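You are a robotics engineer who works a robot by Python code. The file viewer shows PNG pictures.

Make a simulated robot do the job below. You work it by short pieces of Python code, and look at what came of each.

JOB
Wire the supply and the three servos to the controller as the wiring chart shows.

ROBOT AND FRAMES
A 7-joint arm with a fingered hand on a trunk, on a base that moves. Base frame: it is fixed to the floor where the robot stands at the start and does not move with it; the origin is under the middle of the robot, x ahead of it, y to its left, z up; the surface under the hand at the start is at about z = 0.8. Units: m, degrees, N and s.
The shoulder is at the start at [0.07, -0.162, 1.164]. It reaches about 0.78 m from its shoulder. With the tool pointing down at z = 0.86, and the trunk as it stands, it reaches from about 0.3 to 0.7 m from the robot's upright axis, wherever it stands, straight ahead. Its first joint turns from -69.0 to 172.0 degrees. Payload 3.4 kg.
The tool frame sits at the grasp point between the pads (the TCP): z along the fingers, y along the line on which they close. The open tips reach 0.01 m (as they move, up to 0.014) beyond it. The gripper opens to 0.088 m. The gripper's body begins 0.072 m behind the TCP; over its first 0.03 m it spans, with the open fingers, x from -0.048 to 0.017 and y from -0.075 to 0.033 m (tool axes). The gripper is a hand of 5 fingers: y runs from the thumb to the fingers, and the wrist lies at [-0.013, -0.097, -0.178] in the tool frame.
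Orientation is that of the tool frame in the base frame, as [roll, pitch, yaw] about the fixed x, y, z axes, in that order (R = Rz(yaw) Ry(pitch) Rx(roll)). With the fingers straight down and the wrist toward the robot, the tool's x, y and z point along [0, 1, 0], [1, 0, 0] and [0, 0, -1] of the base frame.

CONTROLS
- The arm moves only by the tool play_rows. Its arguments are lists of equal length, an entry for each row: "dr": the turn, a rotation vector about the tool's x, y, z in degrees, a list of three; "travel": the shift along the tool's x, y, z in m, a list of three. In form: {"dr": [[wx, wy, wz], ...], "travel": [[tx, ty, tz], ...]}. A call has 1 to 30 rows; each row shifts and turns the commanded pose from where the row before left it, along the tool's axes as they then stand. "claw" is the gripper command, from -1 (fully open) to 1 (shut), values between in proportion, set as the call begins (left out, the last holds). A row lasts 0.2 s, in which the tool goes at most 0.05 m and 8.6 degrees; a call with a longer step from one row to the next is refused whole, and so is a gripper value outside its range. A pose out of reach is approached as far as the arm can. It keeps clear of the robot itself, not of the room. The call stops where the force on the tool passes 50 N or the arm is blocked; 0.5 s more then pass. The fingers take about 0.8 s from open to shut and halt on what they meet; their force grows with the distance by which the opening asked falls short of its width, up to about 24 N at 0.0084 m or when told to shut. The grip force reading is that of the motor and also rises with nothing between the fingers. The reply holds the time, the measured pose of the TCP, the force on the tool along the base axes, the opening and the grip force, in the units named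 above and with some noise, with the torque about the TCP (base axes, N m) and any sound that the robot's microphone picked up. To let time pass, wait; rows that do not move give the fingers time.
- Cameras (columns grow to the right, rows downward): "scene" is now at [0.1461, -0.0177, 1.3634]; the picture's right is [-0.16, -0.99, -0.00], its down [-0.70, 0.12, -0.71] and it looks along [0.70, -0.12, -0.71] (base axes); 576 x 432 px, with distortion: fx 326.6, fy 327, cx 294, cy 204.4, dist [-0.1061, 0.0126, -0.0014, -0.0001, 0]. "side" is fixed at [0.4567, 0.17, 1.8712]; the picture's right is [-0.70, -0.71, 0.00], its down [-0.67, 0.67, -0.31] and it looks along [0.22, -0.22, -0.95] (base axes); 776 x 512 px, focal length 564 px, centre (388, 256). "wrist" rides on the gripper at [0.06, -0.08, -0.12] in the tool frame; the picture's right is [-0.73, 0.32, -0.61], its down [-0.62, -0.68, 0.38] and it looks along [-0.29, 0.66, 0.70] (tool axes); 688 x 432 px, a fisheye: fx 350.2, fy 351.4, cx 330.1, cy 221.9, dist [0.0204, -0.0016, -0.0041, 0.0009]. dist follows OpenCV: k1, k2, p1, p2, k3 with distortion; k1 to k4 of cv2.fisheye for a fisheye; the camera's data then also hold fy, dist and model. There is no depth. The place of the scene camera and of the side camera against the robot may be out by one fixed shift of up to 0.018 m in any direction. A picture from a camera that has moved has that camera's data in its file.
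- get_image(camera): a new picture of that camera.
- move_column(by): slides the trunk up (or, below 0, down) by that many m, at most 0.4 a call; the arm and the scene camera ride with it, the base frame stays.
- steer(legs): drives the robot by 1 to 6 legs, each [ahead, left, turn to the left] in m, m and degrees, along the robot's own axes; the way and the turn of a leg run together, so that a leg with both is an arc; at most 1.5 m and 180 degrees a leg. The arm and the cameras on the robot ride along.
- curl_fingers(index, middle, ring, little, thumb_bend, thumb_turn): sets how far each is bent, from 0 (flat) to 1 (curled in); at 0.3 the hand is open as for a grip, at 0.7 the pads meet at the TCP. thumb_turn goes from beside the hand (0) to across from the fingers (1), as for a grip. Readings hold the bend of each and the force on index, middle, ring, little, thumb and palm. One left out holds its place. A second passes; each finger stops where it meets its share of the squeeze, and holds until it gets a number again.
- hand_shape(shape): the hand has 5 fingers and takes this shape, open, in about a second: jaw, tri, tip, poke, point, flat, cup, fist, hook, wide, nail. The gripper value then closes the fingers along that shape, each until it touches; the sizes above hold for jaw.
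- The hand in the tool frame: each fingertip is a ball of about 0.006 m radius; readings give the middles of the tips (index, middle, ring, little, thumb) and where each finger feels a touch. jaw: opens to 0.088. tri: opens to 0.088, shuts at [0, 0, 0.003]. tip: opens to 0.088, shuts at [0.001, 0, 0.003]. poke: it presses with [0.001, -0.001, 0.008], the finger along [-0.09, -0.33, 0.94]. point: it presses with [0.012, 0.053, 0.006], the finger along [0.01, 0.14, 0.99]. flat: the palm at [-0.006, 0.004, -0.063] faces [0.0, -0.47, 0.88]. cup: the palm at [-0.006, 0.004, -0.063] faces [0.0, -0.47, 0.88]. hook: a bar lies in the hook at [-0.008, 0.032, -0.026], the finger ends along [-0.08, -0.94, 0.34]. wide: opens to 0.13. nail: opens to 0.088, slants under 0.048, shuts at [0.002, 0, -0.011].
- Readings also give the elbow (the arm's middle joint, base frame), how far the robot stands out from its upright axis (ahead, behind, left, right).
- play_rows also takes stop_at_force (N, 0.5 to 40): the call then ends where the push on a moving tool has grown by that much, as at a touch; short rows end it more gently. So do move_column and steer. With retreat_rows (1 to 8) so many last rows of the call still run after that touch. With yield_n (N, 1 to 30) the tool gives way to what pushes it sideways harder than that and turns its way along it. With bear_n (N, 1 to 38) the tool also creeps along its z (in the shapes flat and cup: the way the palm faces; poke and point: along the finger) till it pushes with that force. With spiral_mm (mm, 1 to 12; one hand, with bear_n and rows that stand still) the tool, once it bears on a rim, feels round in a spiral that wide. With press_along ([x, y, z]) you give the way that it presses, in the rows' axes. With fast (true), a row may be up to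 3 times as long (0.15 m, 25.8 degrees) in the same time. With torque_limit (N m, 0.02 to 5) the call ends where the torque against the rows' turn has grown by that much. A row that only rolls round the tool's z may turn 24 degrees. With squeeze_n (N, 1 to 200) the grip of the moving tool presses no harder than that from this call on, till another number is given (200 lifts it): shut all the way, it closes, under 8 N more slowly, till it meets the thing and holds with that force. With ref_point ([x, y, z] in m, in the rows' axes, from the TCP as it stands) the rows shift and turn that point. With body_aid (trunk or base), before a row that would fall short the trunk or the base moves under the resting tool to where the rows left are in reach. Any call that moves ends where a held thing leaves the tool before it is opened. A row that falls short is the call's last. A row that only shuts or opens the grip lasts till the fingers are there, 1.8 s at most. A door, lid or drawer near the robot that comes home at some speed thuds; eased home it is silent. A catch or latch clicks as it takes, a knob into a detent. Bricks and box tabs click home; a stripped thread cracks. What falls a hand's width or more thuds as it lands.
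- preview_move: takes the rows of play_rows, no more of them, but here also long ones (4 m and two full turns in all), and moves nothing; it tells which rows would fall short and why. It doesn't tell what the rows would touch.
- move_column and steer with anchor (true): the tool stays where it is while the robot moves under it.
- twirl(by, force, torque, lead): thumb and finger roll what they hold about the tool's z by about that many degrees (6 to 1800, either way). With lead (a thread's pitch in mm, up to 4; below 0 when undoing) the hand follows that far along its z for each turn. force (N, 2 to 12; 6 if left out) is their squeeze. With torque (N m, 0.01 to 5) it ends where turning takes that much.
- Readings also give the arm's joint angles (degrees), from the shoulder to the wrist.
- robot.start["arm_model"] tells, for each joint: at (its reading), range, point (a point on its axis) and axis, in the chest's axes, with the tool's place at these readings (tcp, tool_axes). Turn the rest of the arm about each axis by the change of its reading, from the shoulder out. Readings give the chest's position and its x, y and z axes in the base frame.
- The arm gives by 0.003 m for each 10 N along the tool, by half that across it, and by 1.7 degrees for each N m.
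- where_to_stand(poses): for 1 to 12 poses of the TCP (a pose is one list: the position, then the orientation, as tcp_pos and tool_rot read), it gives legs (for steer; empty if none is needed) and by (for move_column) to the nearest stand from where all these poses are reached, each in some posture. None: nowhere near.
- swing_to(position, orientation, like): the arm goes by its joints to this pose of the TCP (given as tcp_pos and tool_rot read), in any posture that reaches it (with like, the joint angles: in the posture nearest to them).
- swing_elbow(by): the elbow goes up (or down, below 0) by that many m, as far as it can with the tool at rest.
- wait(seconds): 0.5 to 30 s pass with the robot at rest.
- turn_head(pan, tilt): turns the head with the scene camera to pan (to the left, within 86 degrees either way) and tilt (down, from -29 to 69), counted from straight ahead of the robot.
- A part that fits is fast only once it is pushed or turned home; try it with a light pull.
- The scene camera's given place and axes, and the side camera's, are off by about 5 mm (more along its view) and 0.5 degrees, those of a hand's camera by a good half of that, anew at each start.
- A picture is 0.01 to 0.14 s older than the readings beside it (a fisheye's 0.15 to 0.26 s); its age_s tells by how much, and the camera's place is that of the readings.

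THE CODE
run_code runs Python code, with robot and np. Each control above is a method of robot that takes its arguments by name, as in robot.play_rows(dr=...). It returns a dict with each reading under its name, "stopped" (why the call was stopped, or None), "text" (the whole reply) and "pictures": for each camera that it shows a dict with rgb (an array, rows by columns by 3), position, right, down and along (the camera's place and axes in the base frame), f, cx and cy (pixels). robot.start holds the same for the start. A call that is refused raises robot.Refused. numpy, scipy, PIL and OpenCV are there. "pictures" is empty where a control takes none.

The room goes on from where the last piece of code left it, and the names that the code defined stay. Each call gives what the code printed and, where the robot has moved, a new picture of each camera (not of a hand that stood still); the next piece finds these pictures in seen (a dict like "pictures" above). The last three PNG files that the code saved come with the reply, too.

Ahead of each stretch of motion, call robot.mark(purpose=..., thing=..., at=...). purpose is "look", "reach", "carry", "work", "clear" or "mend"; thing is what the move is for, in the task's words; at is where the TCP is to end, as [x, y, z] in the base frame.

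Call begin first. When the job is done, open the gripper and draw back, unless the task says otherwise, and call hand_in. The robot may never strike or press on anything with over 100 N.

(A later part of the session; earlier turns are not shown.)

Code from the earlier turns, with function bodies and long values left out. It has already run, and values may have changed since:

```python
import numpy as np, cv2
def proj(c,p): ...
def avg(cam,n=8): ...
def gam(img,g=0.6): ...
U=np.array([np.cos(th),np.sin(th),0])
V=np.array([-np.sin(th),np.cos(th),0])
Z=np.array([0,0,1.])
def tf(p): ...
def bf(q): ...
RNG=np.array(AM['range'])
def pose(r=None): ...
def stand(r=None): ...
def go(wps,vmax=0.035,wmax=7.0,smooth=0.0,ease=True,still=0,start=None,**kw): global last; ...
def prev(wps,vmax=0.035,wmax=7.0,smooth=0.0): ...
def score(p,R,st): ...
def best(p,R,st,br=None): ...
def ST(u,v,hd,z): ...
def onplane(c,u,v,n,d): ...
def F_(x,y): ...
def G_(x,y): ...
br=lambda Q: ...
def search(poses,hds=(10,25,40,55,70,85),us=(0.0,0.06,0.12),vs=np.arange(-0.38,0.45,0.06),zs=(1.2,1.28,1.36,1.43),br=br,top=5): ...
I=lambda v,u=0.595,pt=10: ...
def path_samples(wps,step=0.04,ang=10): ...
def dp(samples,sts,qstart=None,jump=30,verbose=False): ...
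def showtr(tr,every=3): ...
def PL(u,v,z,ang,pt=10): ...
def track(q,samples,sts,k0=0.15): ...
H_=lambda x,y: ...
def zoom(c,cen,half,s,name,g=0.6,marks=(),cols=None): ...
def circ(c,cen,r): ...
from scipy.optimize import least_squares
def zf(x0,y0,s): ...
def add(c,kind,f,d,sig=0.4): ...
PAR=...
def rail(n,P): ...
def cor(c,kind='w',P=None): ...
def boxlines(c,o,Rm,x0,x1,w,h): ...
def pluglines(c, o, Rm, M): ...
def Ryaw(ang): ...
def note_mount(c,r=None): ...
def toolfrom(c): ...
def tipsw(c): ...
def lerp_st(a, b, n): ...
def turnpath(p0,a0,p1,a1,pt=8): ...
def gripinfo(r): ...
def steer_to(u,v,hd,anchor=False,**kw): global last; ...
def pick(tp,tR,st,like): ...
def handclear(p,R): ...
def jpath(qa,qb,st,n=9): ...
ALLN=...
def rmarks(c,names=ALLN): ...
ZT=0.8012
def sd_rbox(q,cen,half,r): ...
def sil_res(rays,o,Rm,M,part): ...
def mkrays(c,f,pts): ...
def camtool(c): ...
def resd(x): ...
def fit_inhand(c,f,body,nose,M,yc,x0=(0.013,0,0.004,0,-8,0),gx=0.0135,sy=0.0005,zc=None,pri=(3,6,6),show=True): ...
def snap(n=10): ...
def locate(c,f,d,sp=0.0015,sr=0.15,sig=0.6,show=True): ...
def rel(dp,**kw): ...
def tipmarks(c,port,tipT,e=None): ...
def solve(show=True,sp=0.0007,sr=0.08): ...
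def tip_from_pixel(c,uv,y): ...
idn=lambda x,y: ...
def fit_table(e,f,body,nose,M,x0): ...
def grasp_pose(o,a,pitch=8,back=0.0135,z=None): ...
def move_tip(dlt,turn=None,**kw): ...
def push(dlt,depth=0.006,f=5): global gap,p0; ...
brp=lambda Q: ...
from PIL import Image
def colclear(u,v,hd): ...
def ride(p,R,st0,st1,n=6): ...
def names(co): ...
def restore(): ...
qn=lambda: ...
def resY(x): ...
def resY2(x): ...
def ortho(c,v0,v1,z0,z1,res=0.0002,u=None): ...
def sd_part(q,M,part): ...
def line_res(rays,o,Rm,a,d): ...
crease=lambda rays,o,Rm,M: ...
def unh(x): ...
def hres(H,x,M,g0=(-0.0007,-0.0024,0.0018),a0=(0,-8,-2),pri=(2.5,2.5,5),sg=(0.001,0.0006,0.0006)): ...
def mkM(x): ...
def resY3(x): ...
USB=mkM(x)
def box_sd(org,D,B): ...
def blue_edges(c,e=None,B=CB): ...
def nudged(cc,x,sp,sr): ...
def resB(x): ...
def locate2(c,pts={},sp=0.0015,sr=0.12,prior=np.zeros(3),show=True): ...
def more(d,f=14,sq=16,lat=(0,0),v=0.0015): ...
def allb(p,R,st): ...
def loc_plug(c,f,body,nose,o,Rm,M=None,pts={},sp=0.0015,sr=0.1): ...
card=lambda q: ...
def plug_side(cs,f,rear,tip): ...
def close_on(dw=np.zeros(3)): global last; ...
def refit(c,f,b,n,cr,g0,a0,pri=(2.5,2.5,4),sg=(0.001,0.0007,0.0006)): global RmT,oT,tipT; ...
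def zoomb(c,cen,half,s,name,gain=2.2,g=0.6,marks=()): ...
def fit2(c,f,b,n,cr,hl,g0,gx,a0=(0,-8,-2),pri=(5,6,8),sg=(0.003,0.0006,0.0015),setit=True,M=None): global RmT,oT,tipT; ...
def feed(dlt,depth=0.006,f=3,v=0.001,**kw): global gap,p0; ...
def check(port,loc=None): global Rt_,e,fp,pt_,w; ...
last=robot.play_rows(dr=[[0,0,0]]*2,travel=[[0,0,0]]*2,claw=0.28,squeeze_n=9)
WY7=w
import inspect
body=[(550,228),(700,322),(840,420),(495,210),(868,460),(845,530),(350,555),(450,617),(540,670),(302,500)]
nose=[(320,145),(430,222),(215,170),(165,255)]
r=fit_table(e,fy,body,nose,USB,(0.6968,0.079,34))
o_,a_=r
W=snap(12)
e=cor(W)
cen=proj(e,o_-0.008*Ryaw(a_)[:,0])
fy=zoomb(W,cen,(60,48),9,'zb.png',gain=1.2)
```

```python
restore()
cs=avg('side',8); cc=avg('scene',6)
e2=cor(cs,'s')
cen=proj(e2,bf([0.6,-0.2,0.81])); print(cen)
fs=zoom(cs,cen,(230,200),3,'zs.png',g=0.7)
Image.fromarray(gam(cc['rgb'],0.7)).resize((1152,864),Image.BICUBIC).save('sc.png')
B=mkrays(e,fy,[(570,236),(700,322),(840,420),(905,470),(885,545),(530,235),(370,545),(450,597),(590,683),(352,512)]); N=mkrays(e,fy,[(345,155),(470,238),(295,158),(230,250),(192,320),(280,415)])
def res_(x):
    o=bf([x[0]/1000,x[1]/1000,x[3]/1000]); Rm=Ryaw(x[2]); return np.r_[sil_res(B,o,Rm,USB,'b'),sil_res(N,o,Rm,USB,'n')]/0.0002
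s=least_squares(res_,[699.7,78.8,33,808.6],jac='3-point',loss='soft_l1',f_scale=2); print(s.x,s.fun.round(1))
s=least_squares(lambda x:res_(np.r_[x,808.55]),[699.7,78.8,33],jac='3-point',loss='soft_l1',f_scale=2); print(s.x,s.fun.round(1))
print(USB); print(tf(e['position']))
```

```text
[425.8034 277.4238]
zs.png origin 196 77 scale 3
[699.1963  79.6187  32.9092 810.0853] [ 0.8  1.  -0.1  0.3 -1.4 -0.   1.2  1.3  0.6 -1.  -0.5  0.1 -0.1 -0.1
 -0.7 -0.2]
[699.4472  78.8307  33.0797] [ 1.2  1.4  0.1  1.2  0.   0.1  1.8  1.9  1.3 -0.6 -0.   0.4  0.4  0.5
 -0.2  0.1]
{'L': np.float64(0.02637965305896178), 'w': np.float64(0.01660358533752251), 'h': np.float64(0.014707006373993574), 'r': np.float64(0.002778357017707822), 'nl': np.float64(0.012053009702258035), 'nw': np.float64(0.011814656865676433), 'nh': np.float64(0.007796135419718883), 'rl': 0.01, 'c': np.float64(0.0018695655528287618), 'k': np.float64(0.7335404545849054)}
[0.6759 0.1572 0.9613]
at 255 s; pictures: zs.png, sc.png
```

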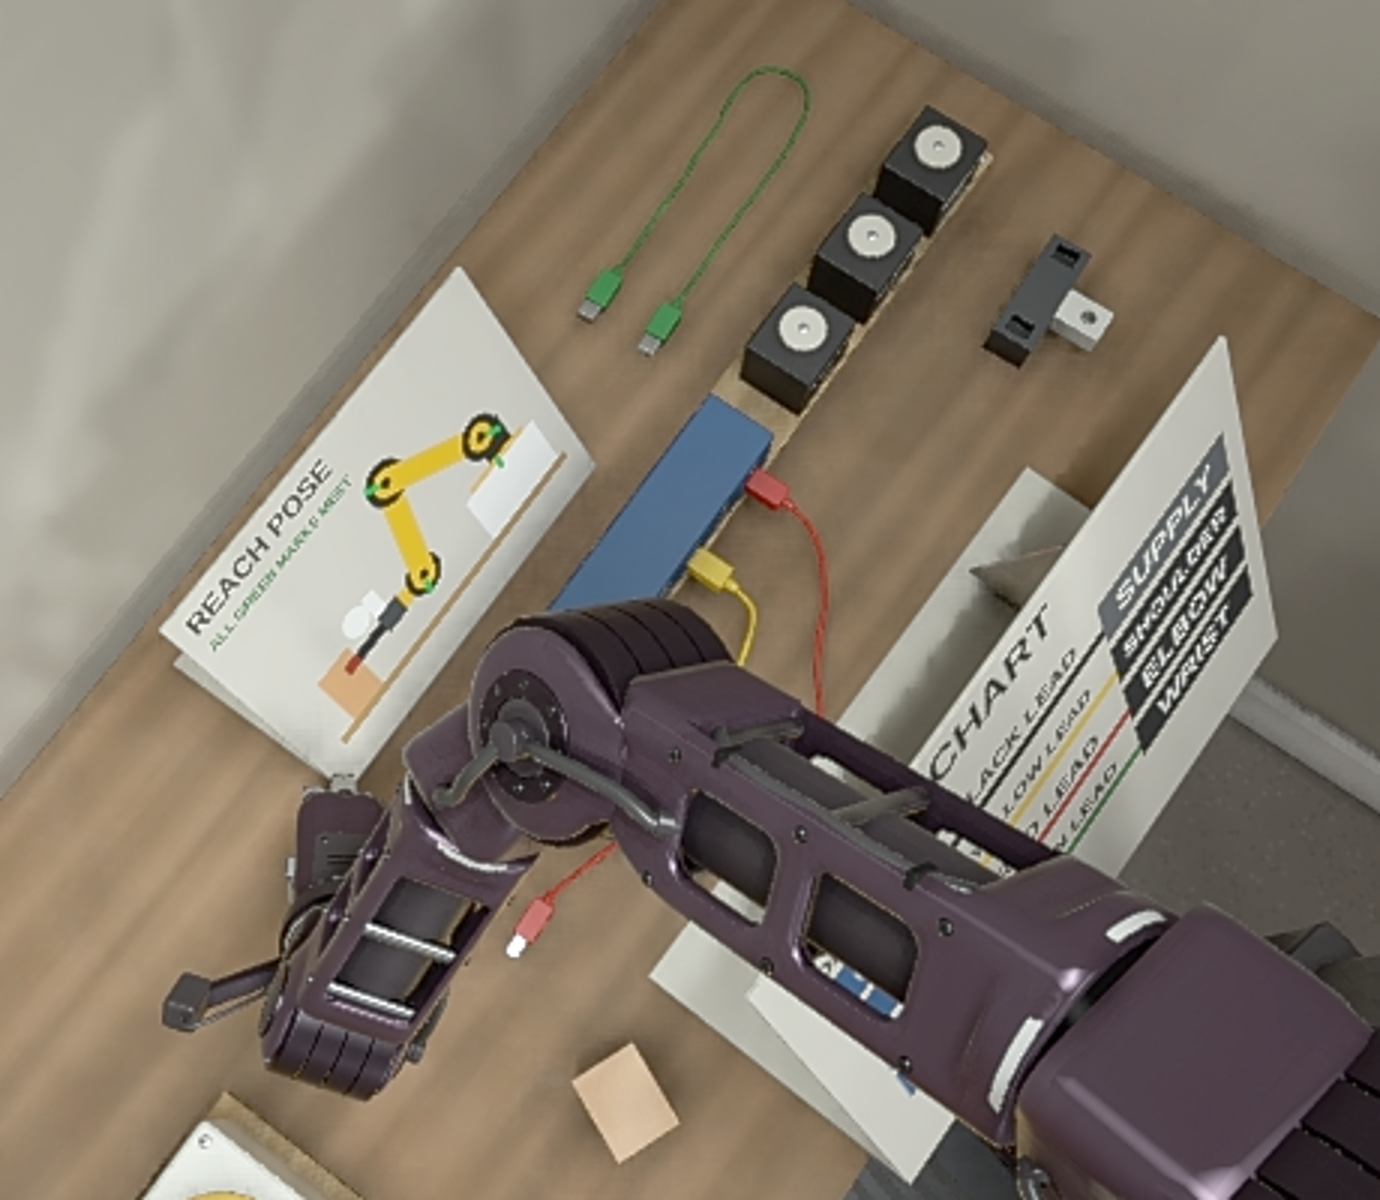

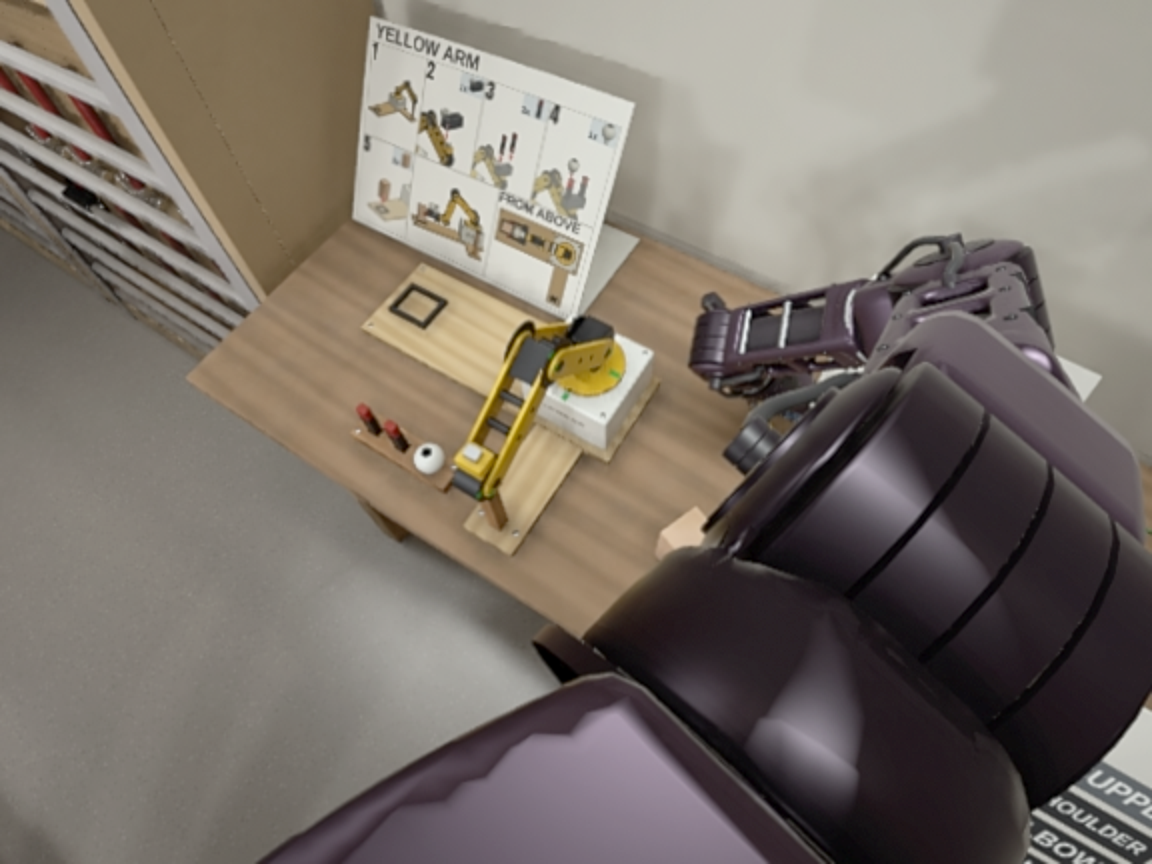

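```python
restore()
oy2=bf([0.6992,0.0790,ZT+USB['h']/2]); ay2=33.1
G=grasp_pose(oy2,ay2,8,0.015,0.8088); print(tf(G[0]),tf(pose()[0]))
robot.mark(purpose='reach',thing='second plug of the yellow lead',at=[float(x) for x in G[0]])
go([(G[0]+Z*0.016,G[1]),G],vmax=0.005,ease=False,stop_at_force=2.2,still=2); gripinfo(last); print(tf(pose()[0]-G[0])*1e3)
W=snap(10); e=cor(W)
cen=proj(e,oy2-0.008*Ryaw(ay2)[:,0]); print(cen)
fy=zoomb(W,cen,(60,48),9,'za.png',gain=1.4,marks=pluglines(e,oy2,Ryaw(ay2),USB))
fy=zoomb(W,cen,(60,48),9,'zb.png',gain=1.4)
```

```text
[0.6868 0.0697 0.8118] [0.6842 0.071  0.8364]
t 257.5 stop None tcp(uvz) [0.6867 0.0661 0.812 ] x [0.8298 0.5409 0.1374] z [ 0.1113  0.0809 -0.9905]
  F(uvz) [-0.4  0.2  0.4] T [ 0.01 -0.02 -0.01] w 0.0333 ff 0.1 [0.1, 0.1, 0.1, 0.0, 0.0, 0.1] q [7.9, 59.1, -55.2, 65.5, -142.0, 66.7, -21.2] elb [ 0.5434 -0.0218  1.1975] chest [ 0.1182 -0.0306  1.3713]
  > mean force: [-0.1, 0.04, 0.13]
  > joints allow a turn about the tool's z of: [60.0, -30.0]
257.5 idx [ 6.9 21.9  3.6] mid [-6.7 21.6  2.9] th [ -0.5 -22.5   2.7] yaw 1.3 [0.1, 0.1, 0.1, 0.0, 0.0, 0.1] [0.55, 0.55, 0.95, 0.96, 0.55, 1.0]
[-0.0903 -3.6439  0.2292]
[295.0326 289.7353]
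za.png origin 235 242 scale 9
zb.png origin 235 242 scale 9
at 258 s; pictures: scene, wrist, side, za.png, zb.png
```

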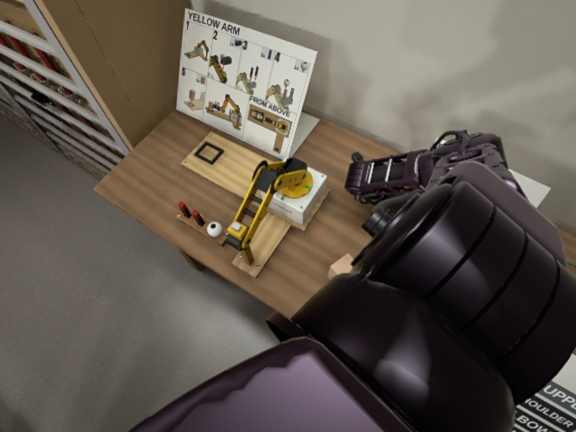

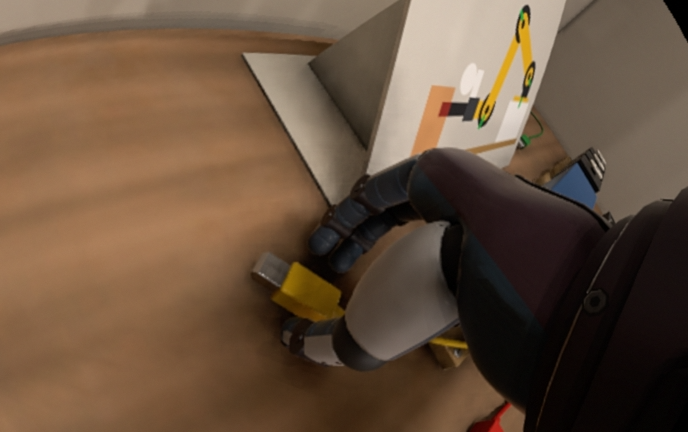

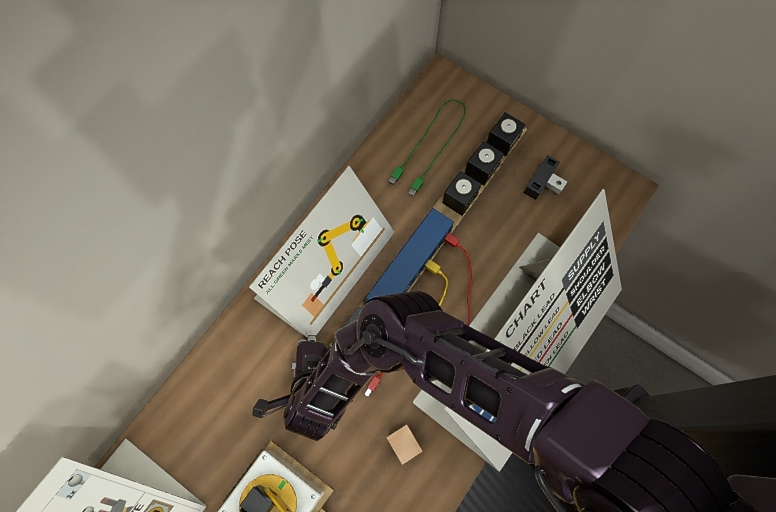

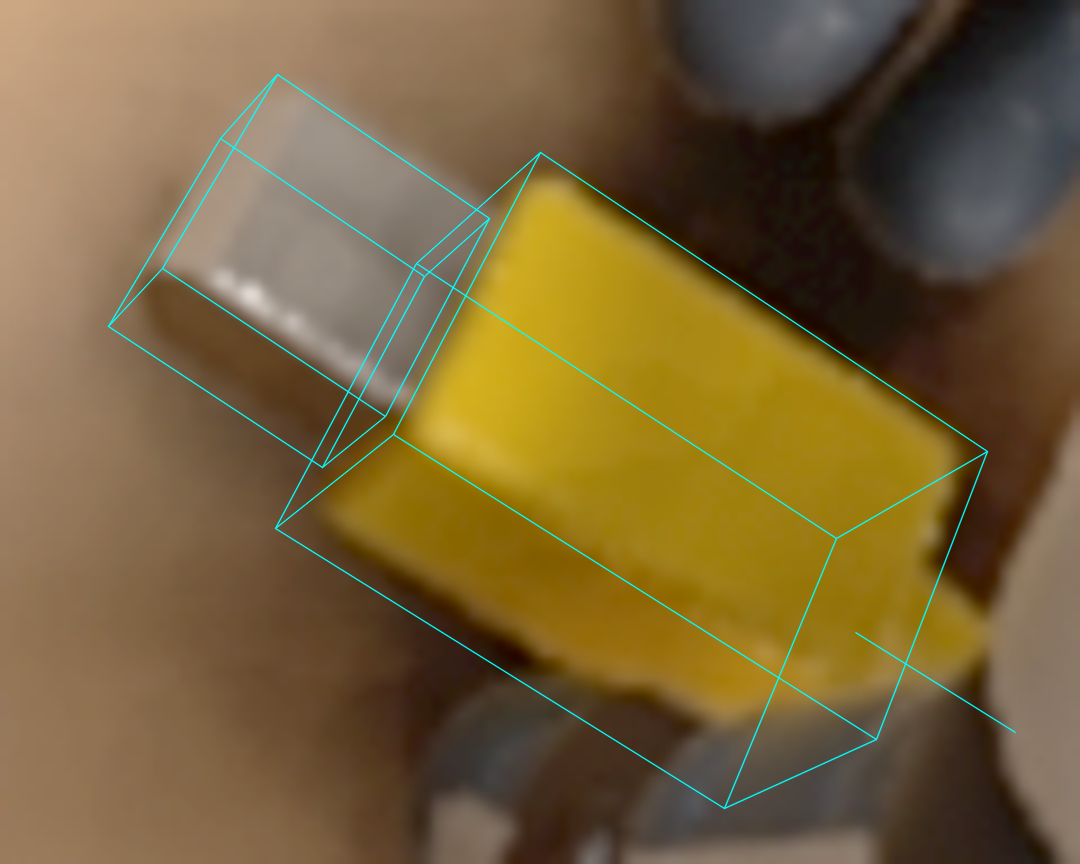

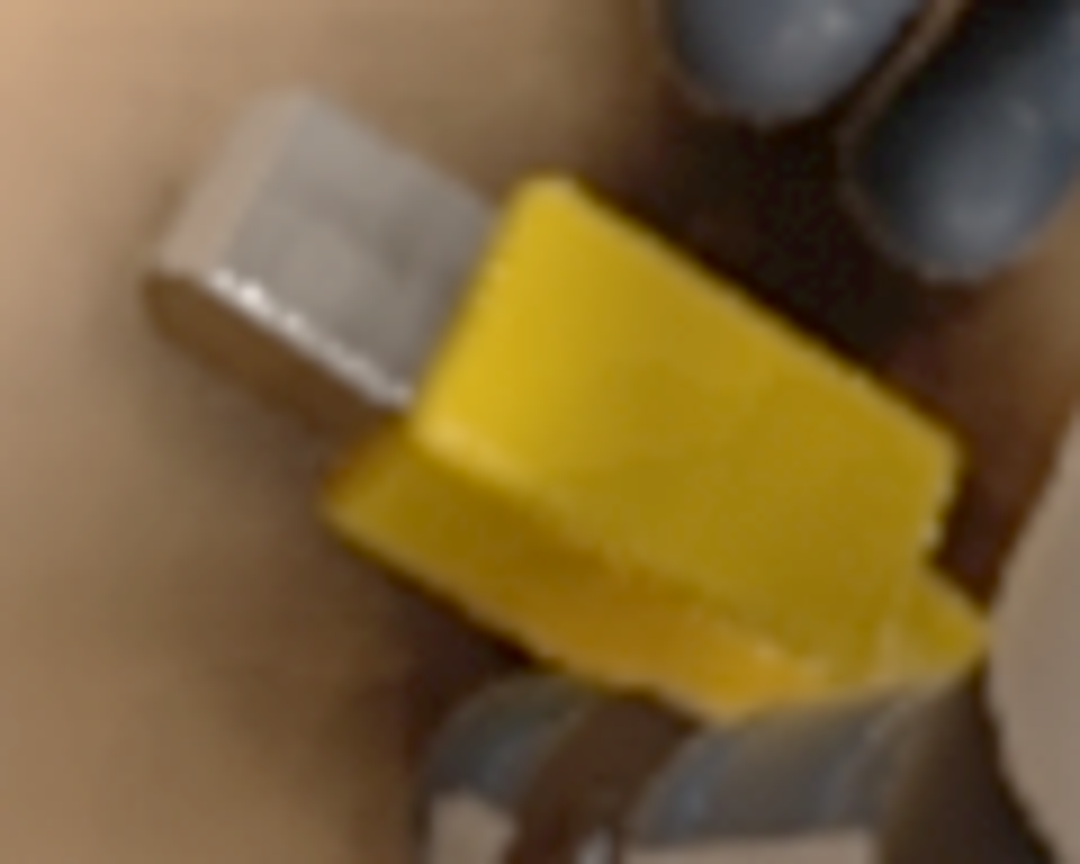

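```python
restore()
p,R=pose()
go([(G[0]+0.0004*G[1][:,1]-Z*0.0002,G[1])],vmax=0.005,ease=False,still=1); print(tf(pose()[0]-G[0])*1e3)
close_on(); print(tf(pose()[0]-G[0])*1e3)
W=snap(12); e=cor(W)
fy=zoomb(W,(295,288),(54,44),10,'za.png',gain=1.5,marks=pluglines(e,oy2,Ryaw(ay2),USB))
fy=zoomb(W,(295,288),(54,44),10,'zb.png',gain=1.5)
```

```text
t 258.2 stop None tcp(uvz) [0.6875 0.0711 0.8115] x [0.8277 0.5437 0.1392] z [ 0.1182  0.0735 -0.9903]
  F(uvz) [ 0.2 -0.6  0.6] T [-0.01  0.01 -0.01] w 0.0334 ff 0.0 [0.0, 0.9, 0.0, 0.1, 0.0, 0.0] q [8.9, 58.3, -55.4, 64.3, -142.2, 67.3, -21.8] elb [ 0.5419 -0.0158  1.1933] chest [ 0.1179 -0.0307  1.3713]
  > touch: [-, [-0.0099, 0.0209, 0.0102], -, -, -]
  > joints allow a turn about the tool's z of: [60.0, -30.0]
[ 0.6617  1.4013 -0.2708]
t 260.4 stop None tcp(uvz) [0.6877 0.071  0.8117] x [0.8277 0.5437 0.1392] z [ 0.1182  0.0735 -0.9903]
  F(uvz) [ 0.1 -0.4  0.8] T [-0.02 -0.01 -0.02] w 0.0115 ff 10.0 [4.0, 6.0, 0.1, 0.0, 8.7, 0.0] q [8.8, 58.3, -55.4, 64.4, -142.2, 67.3, -21.8] elb [ 0.546  -0.0184  1.1942] chest [ 0.118  -0.0307  1.3713]
  > mean force: [0.3, -0.42, 1.22]
  > touch: [[0.0078, 0.0068, 0.0036], [-0.008, 0.0069, 0.0046], -, -, [0.0001, -0.0097, 0.0017]]
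  > joints allow a turn about the tool's z of: [60.0, -30.0]
260.4 idx [ 7.6 11.1  3.1] mid [-7.9 10.   3. ] th [  0.2 -13.3   2.2] yaw 4.1 [4.0, 6.0, 0.1, 0.0, 8.7, 0.0] [0.66, 0.66, 0.99, 1.0, 0.63, 1.0]
[ 0.8422  1.2694 -0.0708]
za.png origin 241 244 scale 10
zb.png origin 241 244 scale 10
at 260 s; pictures: scene, wrist, side, za.png, zb.png
```

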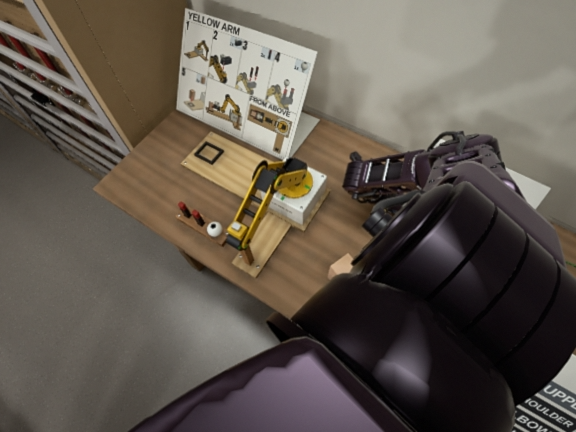

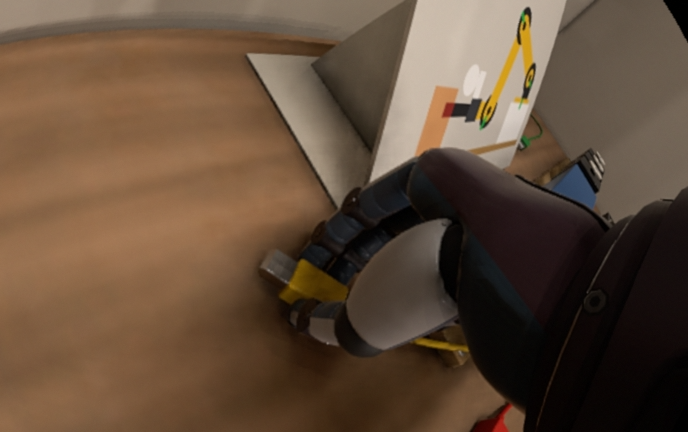

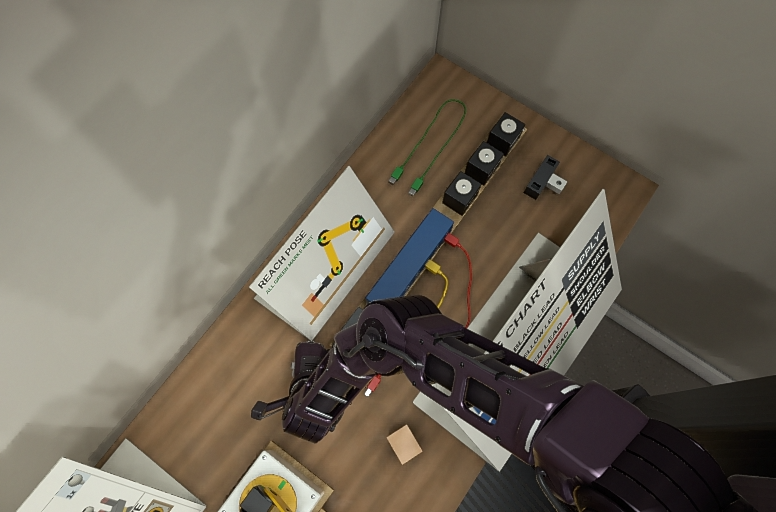

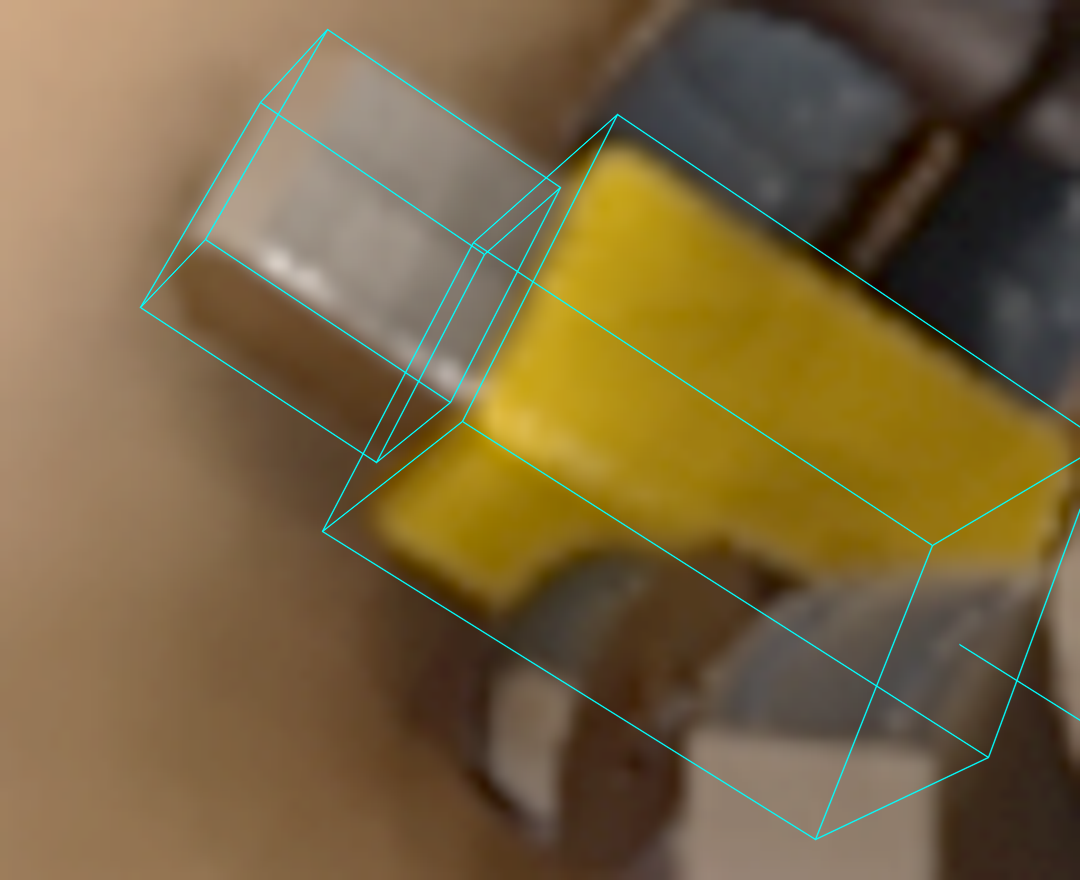

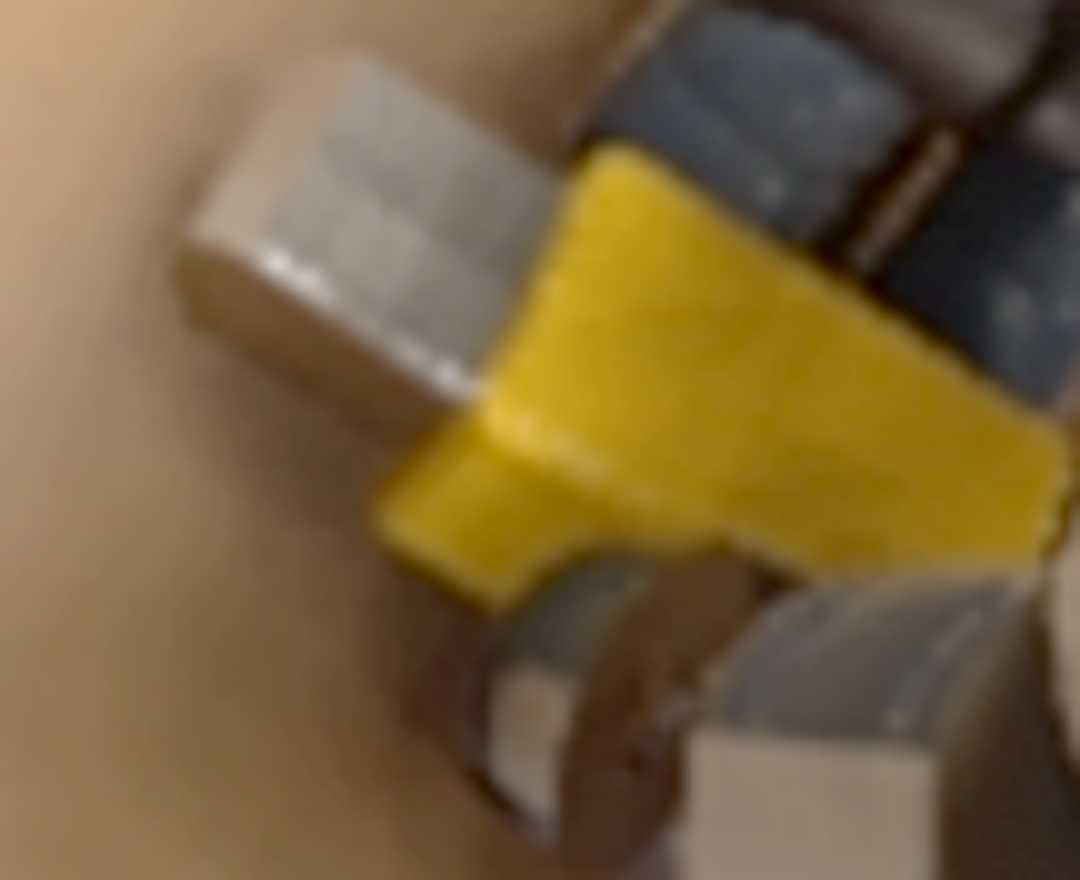

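```python
restore()
WY8=W
body=[(650,158),(800,262),(1040,422),(1072,470),(590,158),(375,520),(430,568),(480,600)]
nose=[(400,70),(530,162),(290,68),(215,190),(178,285),(260,362),(350,425)]
o_,a_=fit_table(e,fy,body,nose,USB,(0.699,0.079,33))
pt0,Rt0=toolfrom(e)
pw,Rw=toolfrom(W)
oT=Rw.T@(o_-pw); RmT=Rw.T@Ryaw(a_); tipT=oT+USB['nl']*RmT[:,0]
print('oT',oT.round(4),'tip',tipT.round(4),'grip',(oT-0.0145*RmT[:,0]).round(4)); print(RmT.round(3))
p,R=pose()
wps=[(p,R),PL(0.680,0.060,0.85,30,8),PL(0.63,0.01,0.92,20,8),PL(0.575,-0.12,0.955,8,8),PL(0.56,-0.27,0.94,0,8),PL(0.562,-0.365,0.89,0,8),PL(0.568,-0.380,0.840,0,8)]
sm=path_samples(wps); tr=track(qn(),sm,stand()); showtr(tr,2)
print([handclear(*w_) for w_ in wps])
```

```text
front centre, angle [699.49  78.58  32.51] rms 0.58
oT [ 0.0126 -0.0016  0.0049] tip [ 0.0245 -0.0014  0.0066] grip [-0.0018 -0.0018  0.0029]
[[ 0.99   0.015  0.137]
 [ 0.015 -1.     0.003]
 [ 0.137 -0.001 -0.991]]
    0 [   9.   58.  -56.   64. -142.   67.  -22.] 0.118 14 [ 0.54 -0.02  1.19]
    2 [   7.   66.  -56.   77. -138.   72.  -15.] 0.125 9 [ 0.56 -0.04  1.23]
    4 [   1.   77.  -56.   96. -132.   76.   -1.] 0.15 5 [ 0.58 -0.06  1.28]
    6 [  -5.   87.  -59.  109. -128.   71.   13.] 0.133 10 [ 0.59 -0.07  1.33]
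    8 [ -12.   94.  -66.  117. -130.   61.   27.] 0.115 20 [ 0.59 -0.07  1.37]
    10 [ -18.   97.  -75.  118. -139.   49.   40.] 0.109 25 [ 0.59 -0.07  1.38]
    12 [ -23.   94.  -84.  112. -151.   38.   53.] 0.105 13 [ 0.59 -0.08  1.36]
    14 [ -27.   87.  -90.  100. -164.   29.   67.] 0.097 0 [ 0.58 -0.1   1.33]
    16 [ -55.   74.  -61.   82. -164.   22.   60.] 0.095 -99 [ 0.55 -0.15  1.3 ]
    18 [ -43.   64.  -70.   64. -152.   17.   45.] 0.099 12 [ 0.52 -0.16  1.25]
[(0.003, 0.0), (0.024, 0.0), (0.105, 0.039), (0.077, 0.08), (0.078, 0.075), (0.081, 0.033), (0.031, 0.019)]
at 260 s; pictures: none, as the robot has not moved
```

```python
restore()
print(RNG.T)
for uu in (0.568,0.602):
    for st in [stand(),ST(0.1155,-0.1,86,1.37),ST(0.1155,-0.16,86,1.37),ST(0.1155,-0.22,86,1.37)]:
        print(uu,tf([st[0],st[1],0])[:2].round(3),allb(*PL(uu,-0.378,0.837,0,8),st))
r=prev(wps[1:]+[PL(0.602,-0.378,0.837,0,8)],0.04,7,0.02)
```

```text
[[ -66.  -23. -147.    2. -164.  -81. -172.]
 [ 170.  147.  147.  144.  164.   81.  172.]]
0.568 [ 0.118 -0.031] ['q3-,q6+ 0.83 [ -46.   63.  -63.   64. -147.   18.   37.] cl 0.098 mg 17', 'q3-,q6- 1.03 [ -13.   62. -121.   64.   -8.  -13.  -74.] cl 0.102 mg 26', 'q3+ 1.00 [ 146.  115.   95.   64.   22.  -15. -122.] cl 0.1 mg 24']
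0.568 [ 0.116 -0.1  ] ['q3-,q6+ 1.02 [ -40.   70.  -65.   77. -144.   28.   37.] cl 0.104 mg 20', 'q3-,q6- 1.14 [  -0.   69. -122.   77.   22.  -20. -107.] cl 0.107 mg 25', 'q3+ 1.10 [ 146.  109.  106.   77.   35.  -26. -138.] cl 0.105 mg 24']
0.568 [ 0.116 -0.16 ] ['q3-,q6+ 1.17 [  -5.   75. -101.   85. -140.   31.   46.] cl 0.109 mg 24', 'q3-,q6- 1.18 [  11.   73. -123.   85.   37.  -27. -125.] cl 0.109 mg 24', 'q3+ 1.14 [ 147.  106.  115.   85.   42.  -37. -146.] cl 0.107 mg 23']
0.568 [ 0.116 -0.22 ] ['q3-,q6+ 1.19 [  13.   76. -112.   91. -132.   38.   41.] cl 0.109 mg 32', 'q3-,q6- 1.19 [  13.   76. -112.   91.   48.  -38. -139.] cl 0.109 mg 33', 'q3+ 0.96 [ 151.  105.  121.   91.   47.  -47. -151.] cl 0.108 mg 19']
0.602 [ 0.118 -0.031] ['q3-,q6+ 1.47 [ -32.   64.  -85.   55. -133.    9.   33.] cl 0.123 mg 31', 'q3-,q6- 1.48 [ -21.   64. -106.   55.   16.   -6. -106.] cl 0.124 mg 41', 'q3+ 1.44 [ 140.  117.  109.   55. -126.   12.   19.] cl 0.122 mg 30']
0.602 [ 0.116 -0.1  ] ['q3-,q6+ 1.61 [ -32.   71.  -75.   70. -132.   22.   28.] cl 0.131 mg 32', 'q3-,q6- 1.65 [  -6.   71. -113.   70.   39.  -15. -129.] cl 0.133 mg 34', 'q3+ 1.39 [ 142.  110.  115.   70. -131.   24.   24.] cl 0.13 mg 28']
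0.602 [ 0.116 -0.16 ] ['q3-,q6+ 1.71 [  -5.   75. -101.   79. -129.   27.   34.] cl 0.135 mg 35', 'q3-,q6- 1.50 [   4.   75. -112.   79.   50.  -24. -142.] cl 0.136 mg 30', 'q3+ 1.11 [ 142.  107.  125.   79. -130.   35.   20.] cl 0.132 mg 22']
0.602 [ 0.116 -0.22 ] ['q3-,q6+ 1.74 [   3.   77.  -99.   84. -124.   36.   28.] cl 0.137 mg 40', 'q3-,q6- 1.16 [  23.   75. -124.   84.   57.  -32. -146.] cl 0.138 mg 23', 'q3+ 0.87 [ 153.  104.  120.   84. -127.   43.   20.] cl 0.135 mg 17']
17 every row is in reach
fingertips at the last pose, as now bent (base frame): [[0.664, -0.282, 0.836], [0.648, -0.284, 0.833], [0.626, -0.271, 0.885], [0.616, -0.272, 0.889], [0.652, -0.26, 0.835]]
at 260 s; pictures: scene, wrist, side
```

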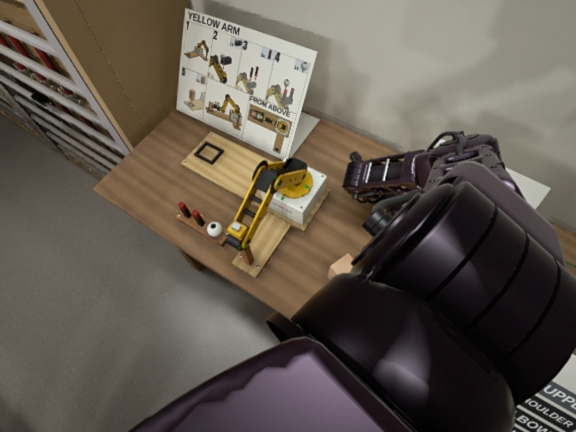

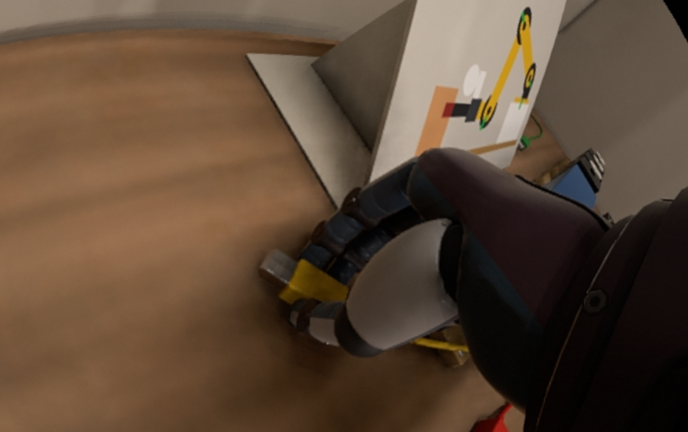

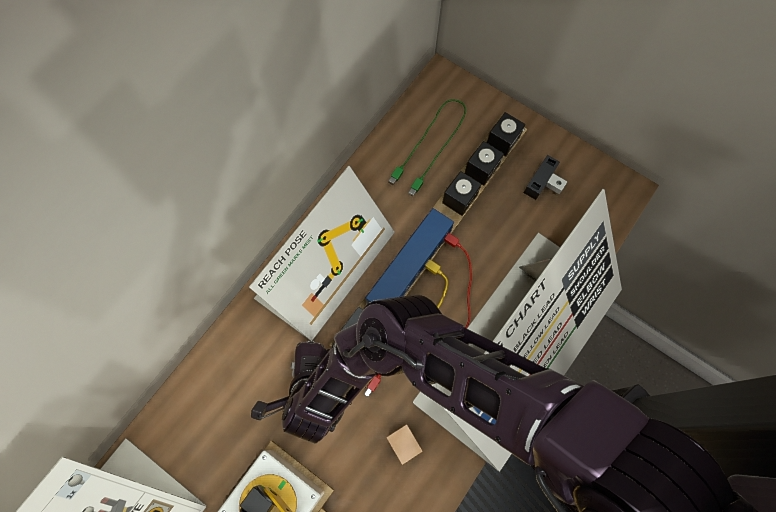

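```python
restore()
print('col',colclear(0.1155,-0.10,86))
robot.mark(purpose='carry',thing='second plug of the yellow lead to the SHOULDER servo',at=[float(x) for x in bf([0.568,-0.378,0.838])])
go([PL(0.685,0.067,0.826,32.5,8),PL(0.672,0.052,0.86,29,8),PL(0.625,0.0,0.915,19,8),PL(0.578,-0.11,0.95,7,8)],vmax=0.028,wmax=6,smooth=0.6,stop_at_force=None) if False else go([PL(0.685,0.067,0.826,32.5,8),PL(0.672,0.052,0.86,29,8),PL(0.625,0.0,0.915,19,8),PL(0.578,-0.11,0.95,7,8)],vmax=0.028,wmax=6,smooth=0.6,squeeze_n=12)
gripinfo(last)
steer_to(0.1155,-0.10,86); gripinfo(last)
cs=avg('side',6); e2=cor(cs,'s')
fs=zoom(cs,proj(e2,bf([0.57,-0.17,0.81])),(140,120),4,'zs.png',g=0.7)
```

```text
col 0.057317151278771544
t 263.1 stop None tcp(uvz) [ 0.5756 -0.1104  0.9506] x [0.984  0.1173 0.134 ] z [ 0.1328  0.0176 -0.991 ]
  F(uvz) [-0.1 -0.5 -0.2] T [ 0.01 -0.   -0.01] w 0.011 ff 11.9 [5.3, 5.7, 0.1, 0.1, 11.0, 0.0] q [-18.2, 96.6, -64.8, 119.0, -130.9, 56.2, 33.3] elb [ 0.5905 -0.0605  1.3785] chest [ 0.1181 -0.0312  1.3713]
  > touch: [[0.007, 0.007, 0.0033], [-0.0075, 0.0069, 0.0035], -, -, [-0.0002, -0.0086, 0.0021]]
  > joints allow a turn about the tool's z of: [250.0, -30.0]
263.1 idx [ 7.6 10.1  4.2] mid [-7.9 10.   3. ] th [  0.2 -13.3   2.2] yaw 0.4 [5.3, 5.7, 0.1, 0.1, 11.0, 0.0] [0.66, 0.66, 1.0, 1.0, 0.64, 1.0]
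t 264.5 stop None tcp(uvz) [ 0.5769 -0.1794  0.9499] x [0.9829 0.1207 0.1392] z [ 0.1377  0.0204 -0.9903]
  F(uvz) [-0.1 -0.3 -0.2] T [ 0.01 -0.03 -0.01] w 0.011 ff 12.2 [5.5, 5.5, 0.1, 0.0, 11.1, 0.0] q [-18.2, 96.5, -64.8, 118.8, -130.9, 56.5, 33.3] elb [ 0.5894 -0.13    1.3759] chest [ 0.118  -0.1025  1.3707]
  > touch: [[0.0071, 0.0073, 0.0027], [-0.0082, 0.0065, 0.0032], -, -, [-0.0006, -0.0094, 0.0024]]
  base [ 0.114  -0.0979] 85.8 stands out [0.261, 0.261, 0.261, 0.537]
264.5 idx [ 7.6 10.1  4.2] mid [-7.9 10.   3. ] th [  0.2 -13.3   2.2] yaw 0.4 [5.5, 5.5, 0.1, 0.0, 11.1, 0.0] [0.66, 0.66, 1.0, 1.0, 0.64, 1.0]
zs.png origin 290 178 scale 4
at 265 s; pictures: scene, wrist, side, zs.png
```

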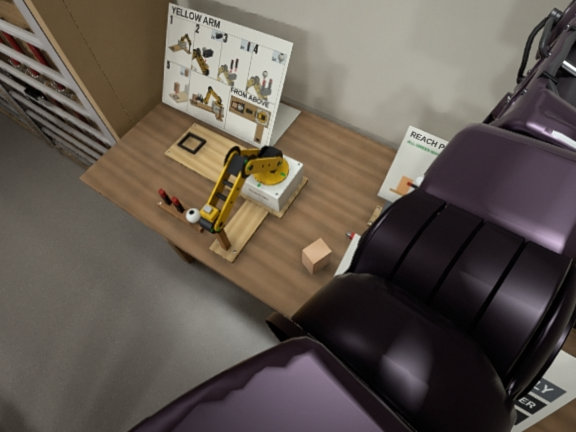

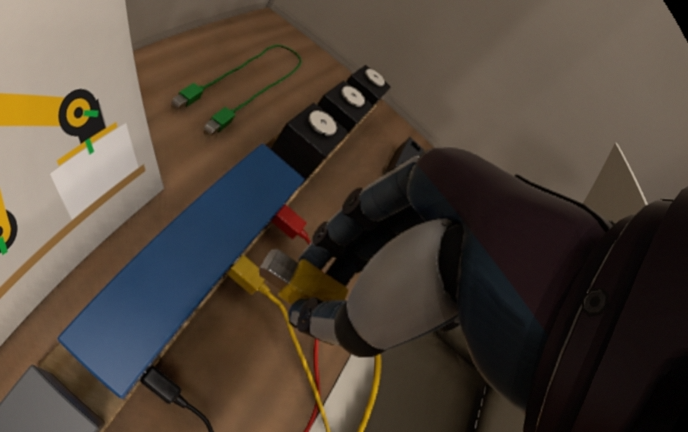

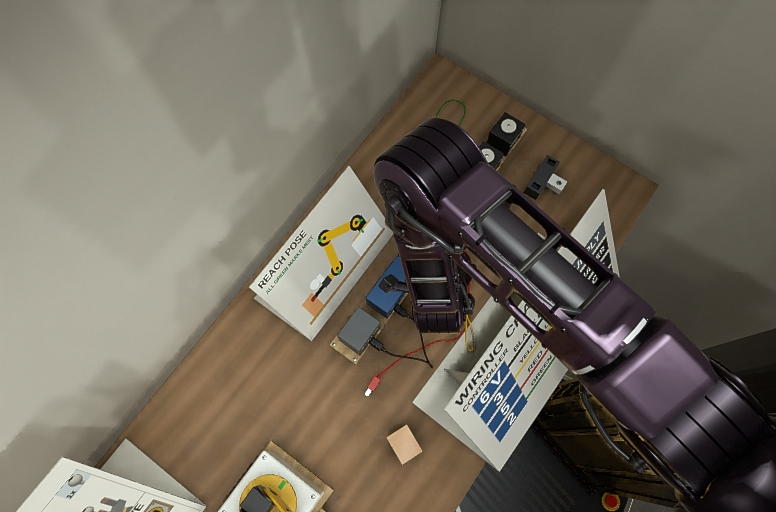

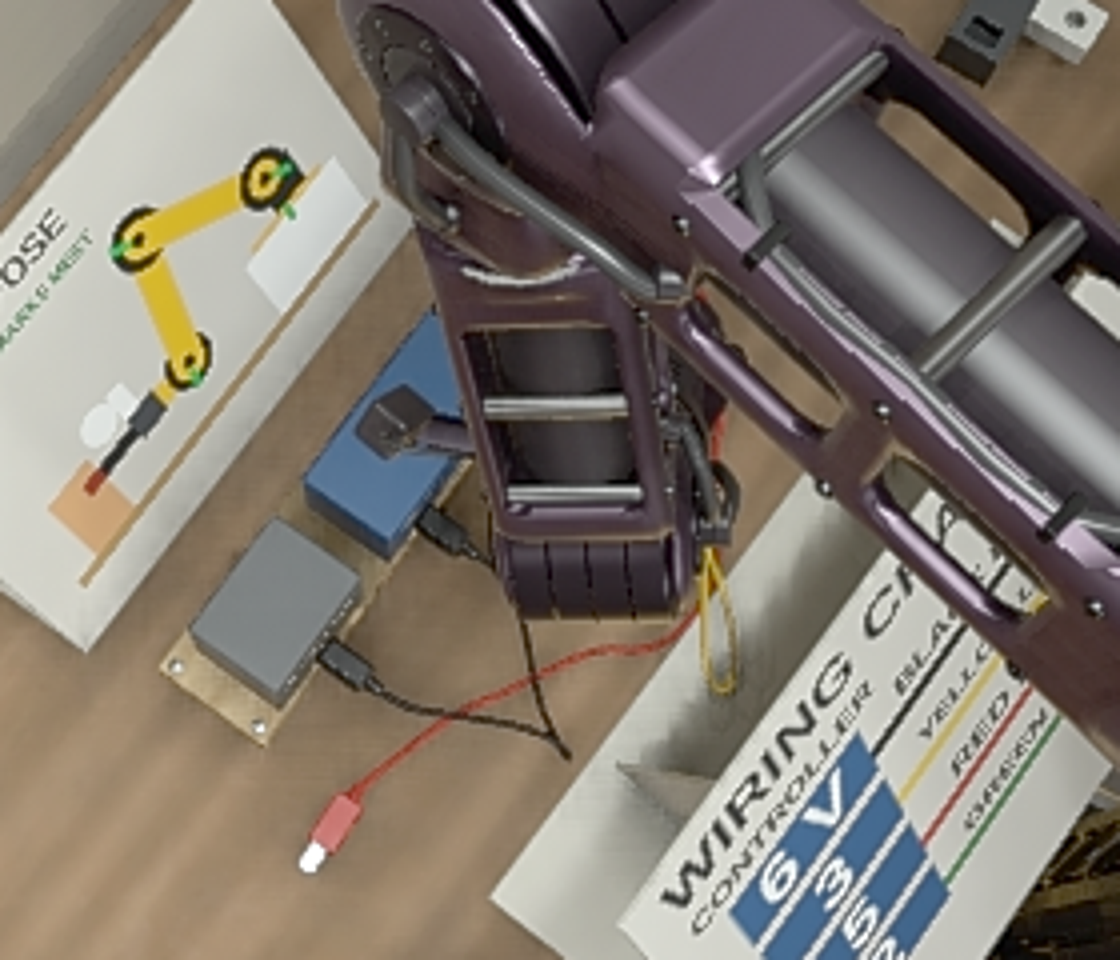

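```python
restore()
def pre(port,gap,dz=0.0,dv=0.0):
    R=Ryaw(0)@RmT.T; return rail(port,PAR)-U*gap+Z*dz+V*dv-R@tipT,R
P=pre('psh',0.018,0.001); print(tf(P[0]))
go([(bf([0.568,-0.28,0.935]),P[1]),(bf([0.566,-0.358,0.89]),P[1]),(P[0]+Z*0.012,P[1]),P],vmax=0.026,wmax=6,smooth=0.6,still=2); gripinfo(last); print(tf(pose()[0]-P[0])*1e3)
W=snap(12); e=cor(W)
names=[n for n in ALLN if n.startswith(('sh','el','wr','ctl'))]; print(names)
fw=zoomb(W,(290,230),(110,100),5,'za.png',gain=2.0,marks=rmarks(W,names)+tipmarks(W,'psh',tipT,e))
fp=zoomb(W,(295,282),(52,42),12,'zb.png',gain=1.7)
print({n:np.round((proj(e,rail(n,PAR))-[180,130]+0.5)*5).astype(int).tolist() for n in names})
```

```text
[ 0.5714 -0.3777  0.8374]
t 267.3 stop None tcp(uvz) [ 0.5722 -0.377   0.8382] x [0.9906 0.0173 0.1357] z [ 0.1359 -0.0081 -0.9907]
  F(uvz) [-0.   0.5 -0.8] T [-0.01 -0.01 -0.02] w 0.011 ff 12.5 [5.2, 6.1, 0.0, 0.0, 11.4, 0.1] q [-28.0, 71.8, -81.7, 77.7, -145.7, 26.1, 44.7] elb [ 0.5521 -0.1879  1.2595] chest [ 0.117  -0.1013  1.3709]
  > mean force: [0.51, -0.25, -0.15]
  > touch: [[0.0074, 0.0066, 0.0032], [-0.0072, 0.0071, 0.0026], -, -, [-0.0014, -0.0092, 0.002]]
  > joints allow a turn about the tool's z of: [10.0, -10.0]
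267.3 idx [ 7.6 10.1  4.2] mid [-7.9 10.   3. ] th [ -0.1 -13.3   2. ] yaw 0.4 [5.2, 6.1, 0.0, 0.0, 11.4, 0.1] [0.66, 0.66, 1.0, 1.0, 0.64, 1.0]
[0.8495 0.7069 0.8404]
['ctl_TFL', 'ctl_TBL', 'ctl_TFR', 'ctl_TBR', 'ctl_BFL', 'ctl_BFR', 'sh_TFL', 'sh_TFR', 'sh_TBL', 'sh_TBR', 'sh_BFL', 'sh_BFR', 'el_TFL', 'el_TFR', 'el_TBL', 'el_TBR', 'el_BFL', 'el_BFR', 'wr_TFL', 'wr_TFR', 'wr_TBL', 'wr_TBR', 'wr_BFL', 'wr_BFR']
za.png origin 180 130 scale 5
zb.png origin 243 240 scale 12
{'ctl_TFL': [-1067, 3251], 'ctl_TBL': [-1660, 2847], 'ctl_TFR': [-181, 1195], 'ctl_TBR': [-840, 650], 'ctl_BFL': [-981, 2940], 'ctl_BFR': [-204, 1258], 'sh_TFL': [194, 625], 'sh_TFR': [556, 130], 'sh_TBL': [-390, 180], 'sh_TBR': [99, -201], 'sh_BFL': [52, 856], 'sh_BFR': [347, 429], 'el_TFL': [673, -20], 'el_TFR': [844, -233], 'el_TBL': [267, -314], 'el_TBR': [521, -468], 'el_BFL': [459, 274], 'el_BFR': [643, 31], 'wr_TFL': [902, -303], 'wr_TFR': [993, -411], 'wr_TBL': [610, -518], 'wr_TBR': [750, -592], 'wr_BFL': [711, -56], 'wr_BFR': [823, -197]}
at 267 s; pictures: scene, wrist, side, za.png, zb.png
```

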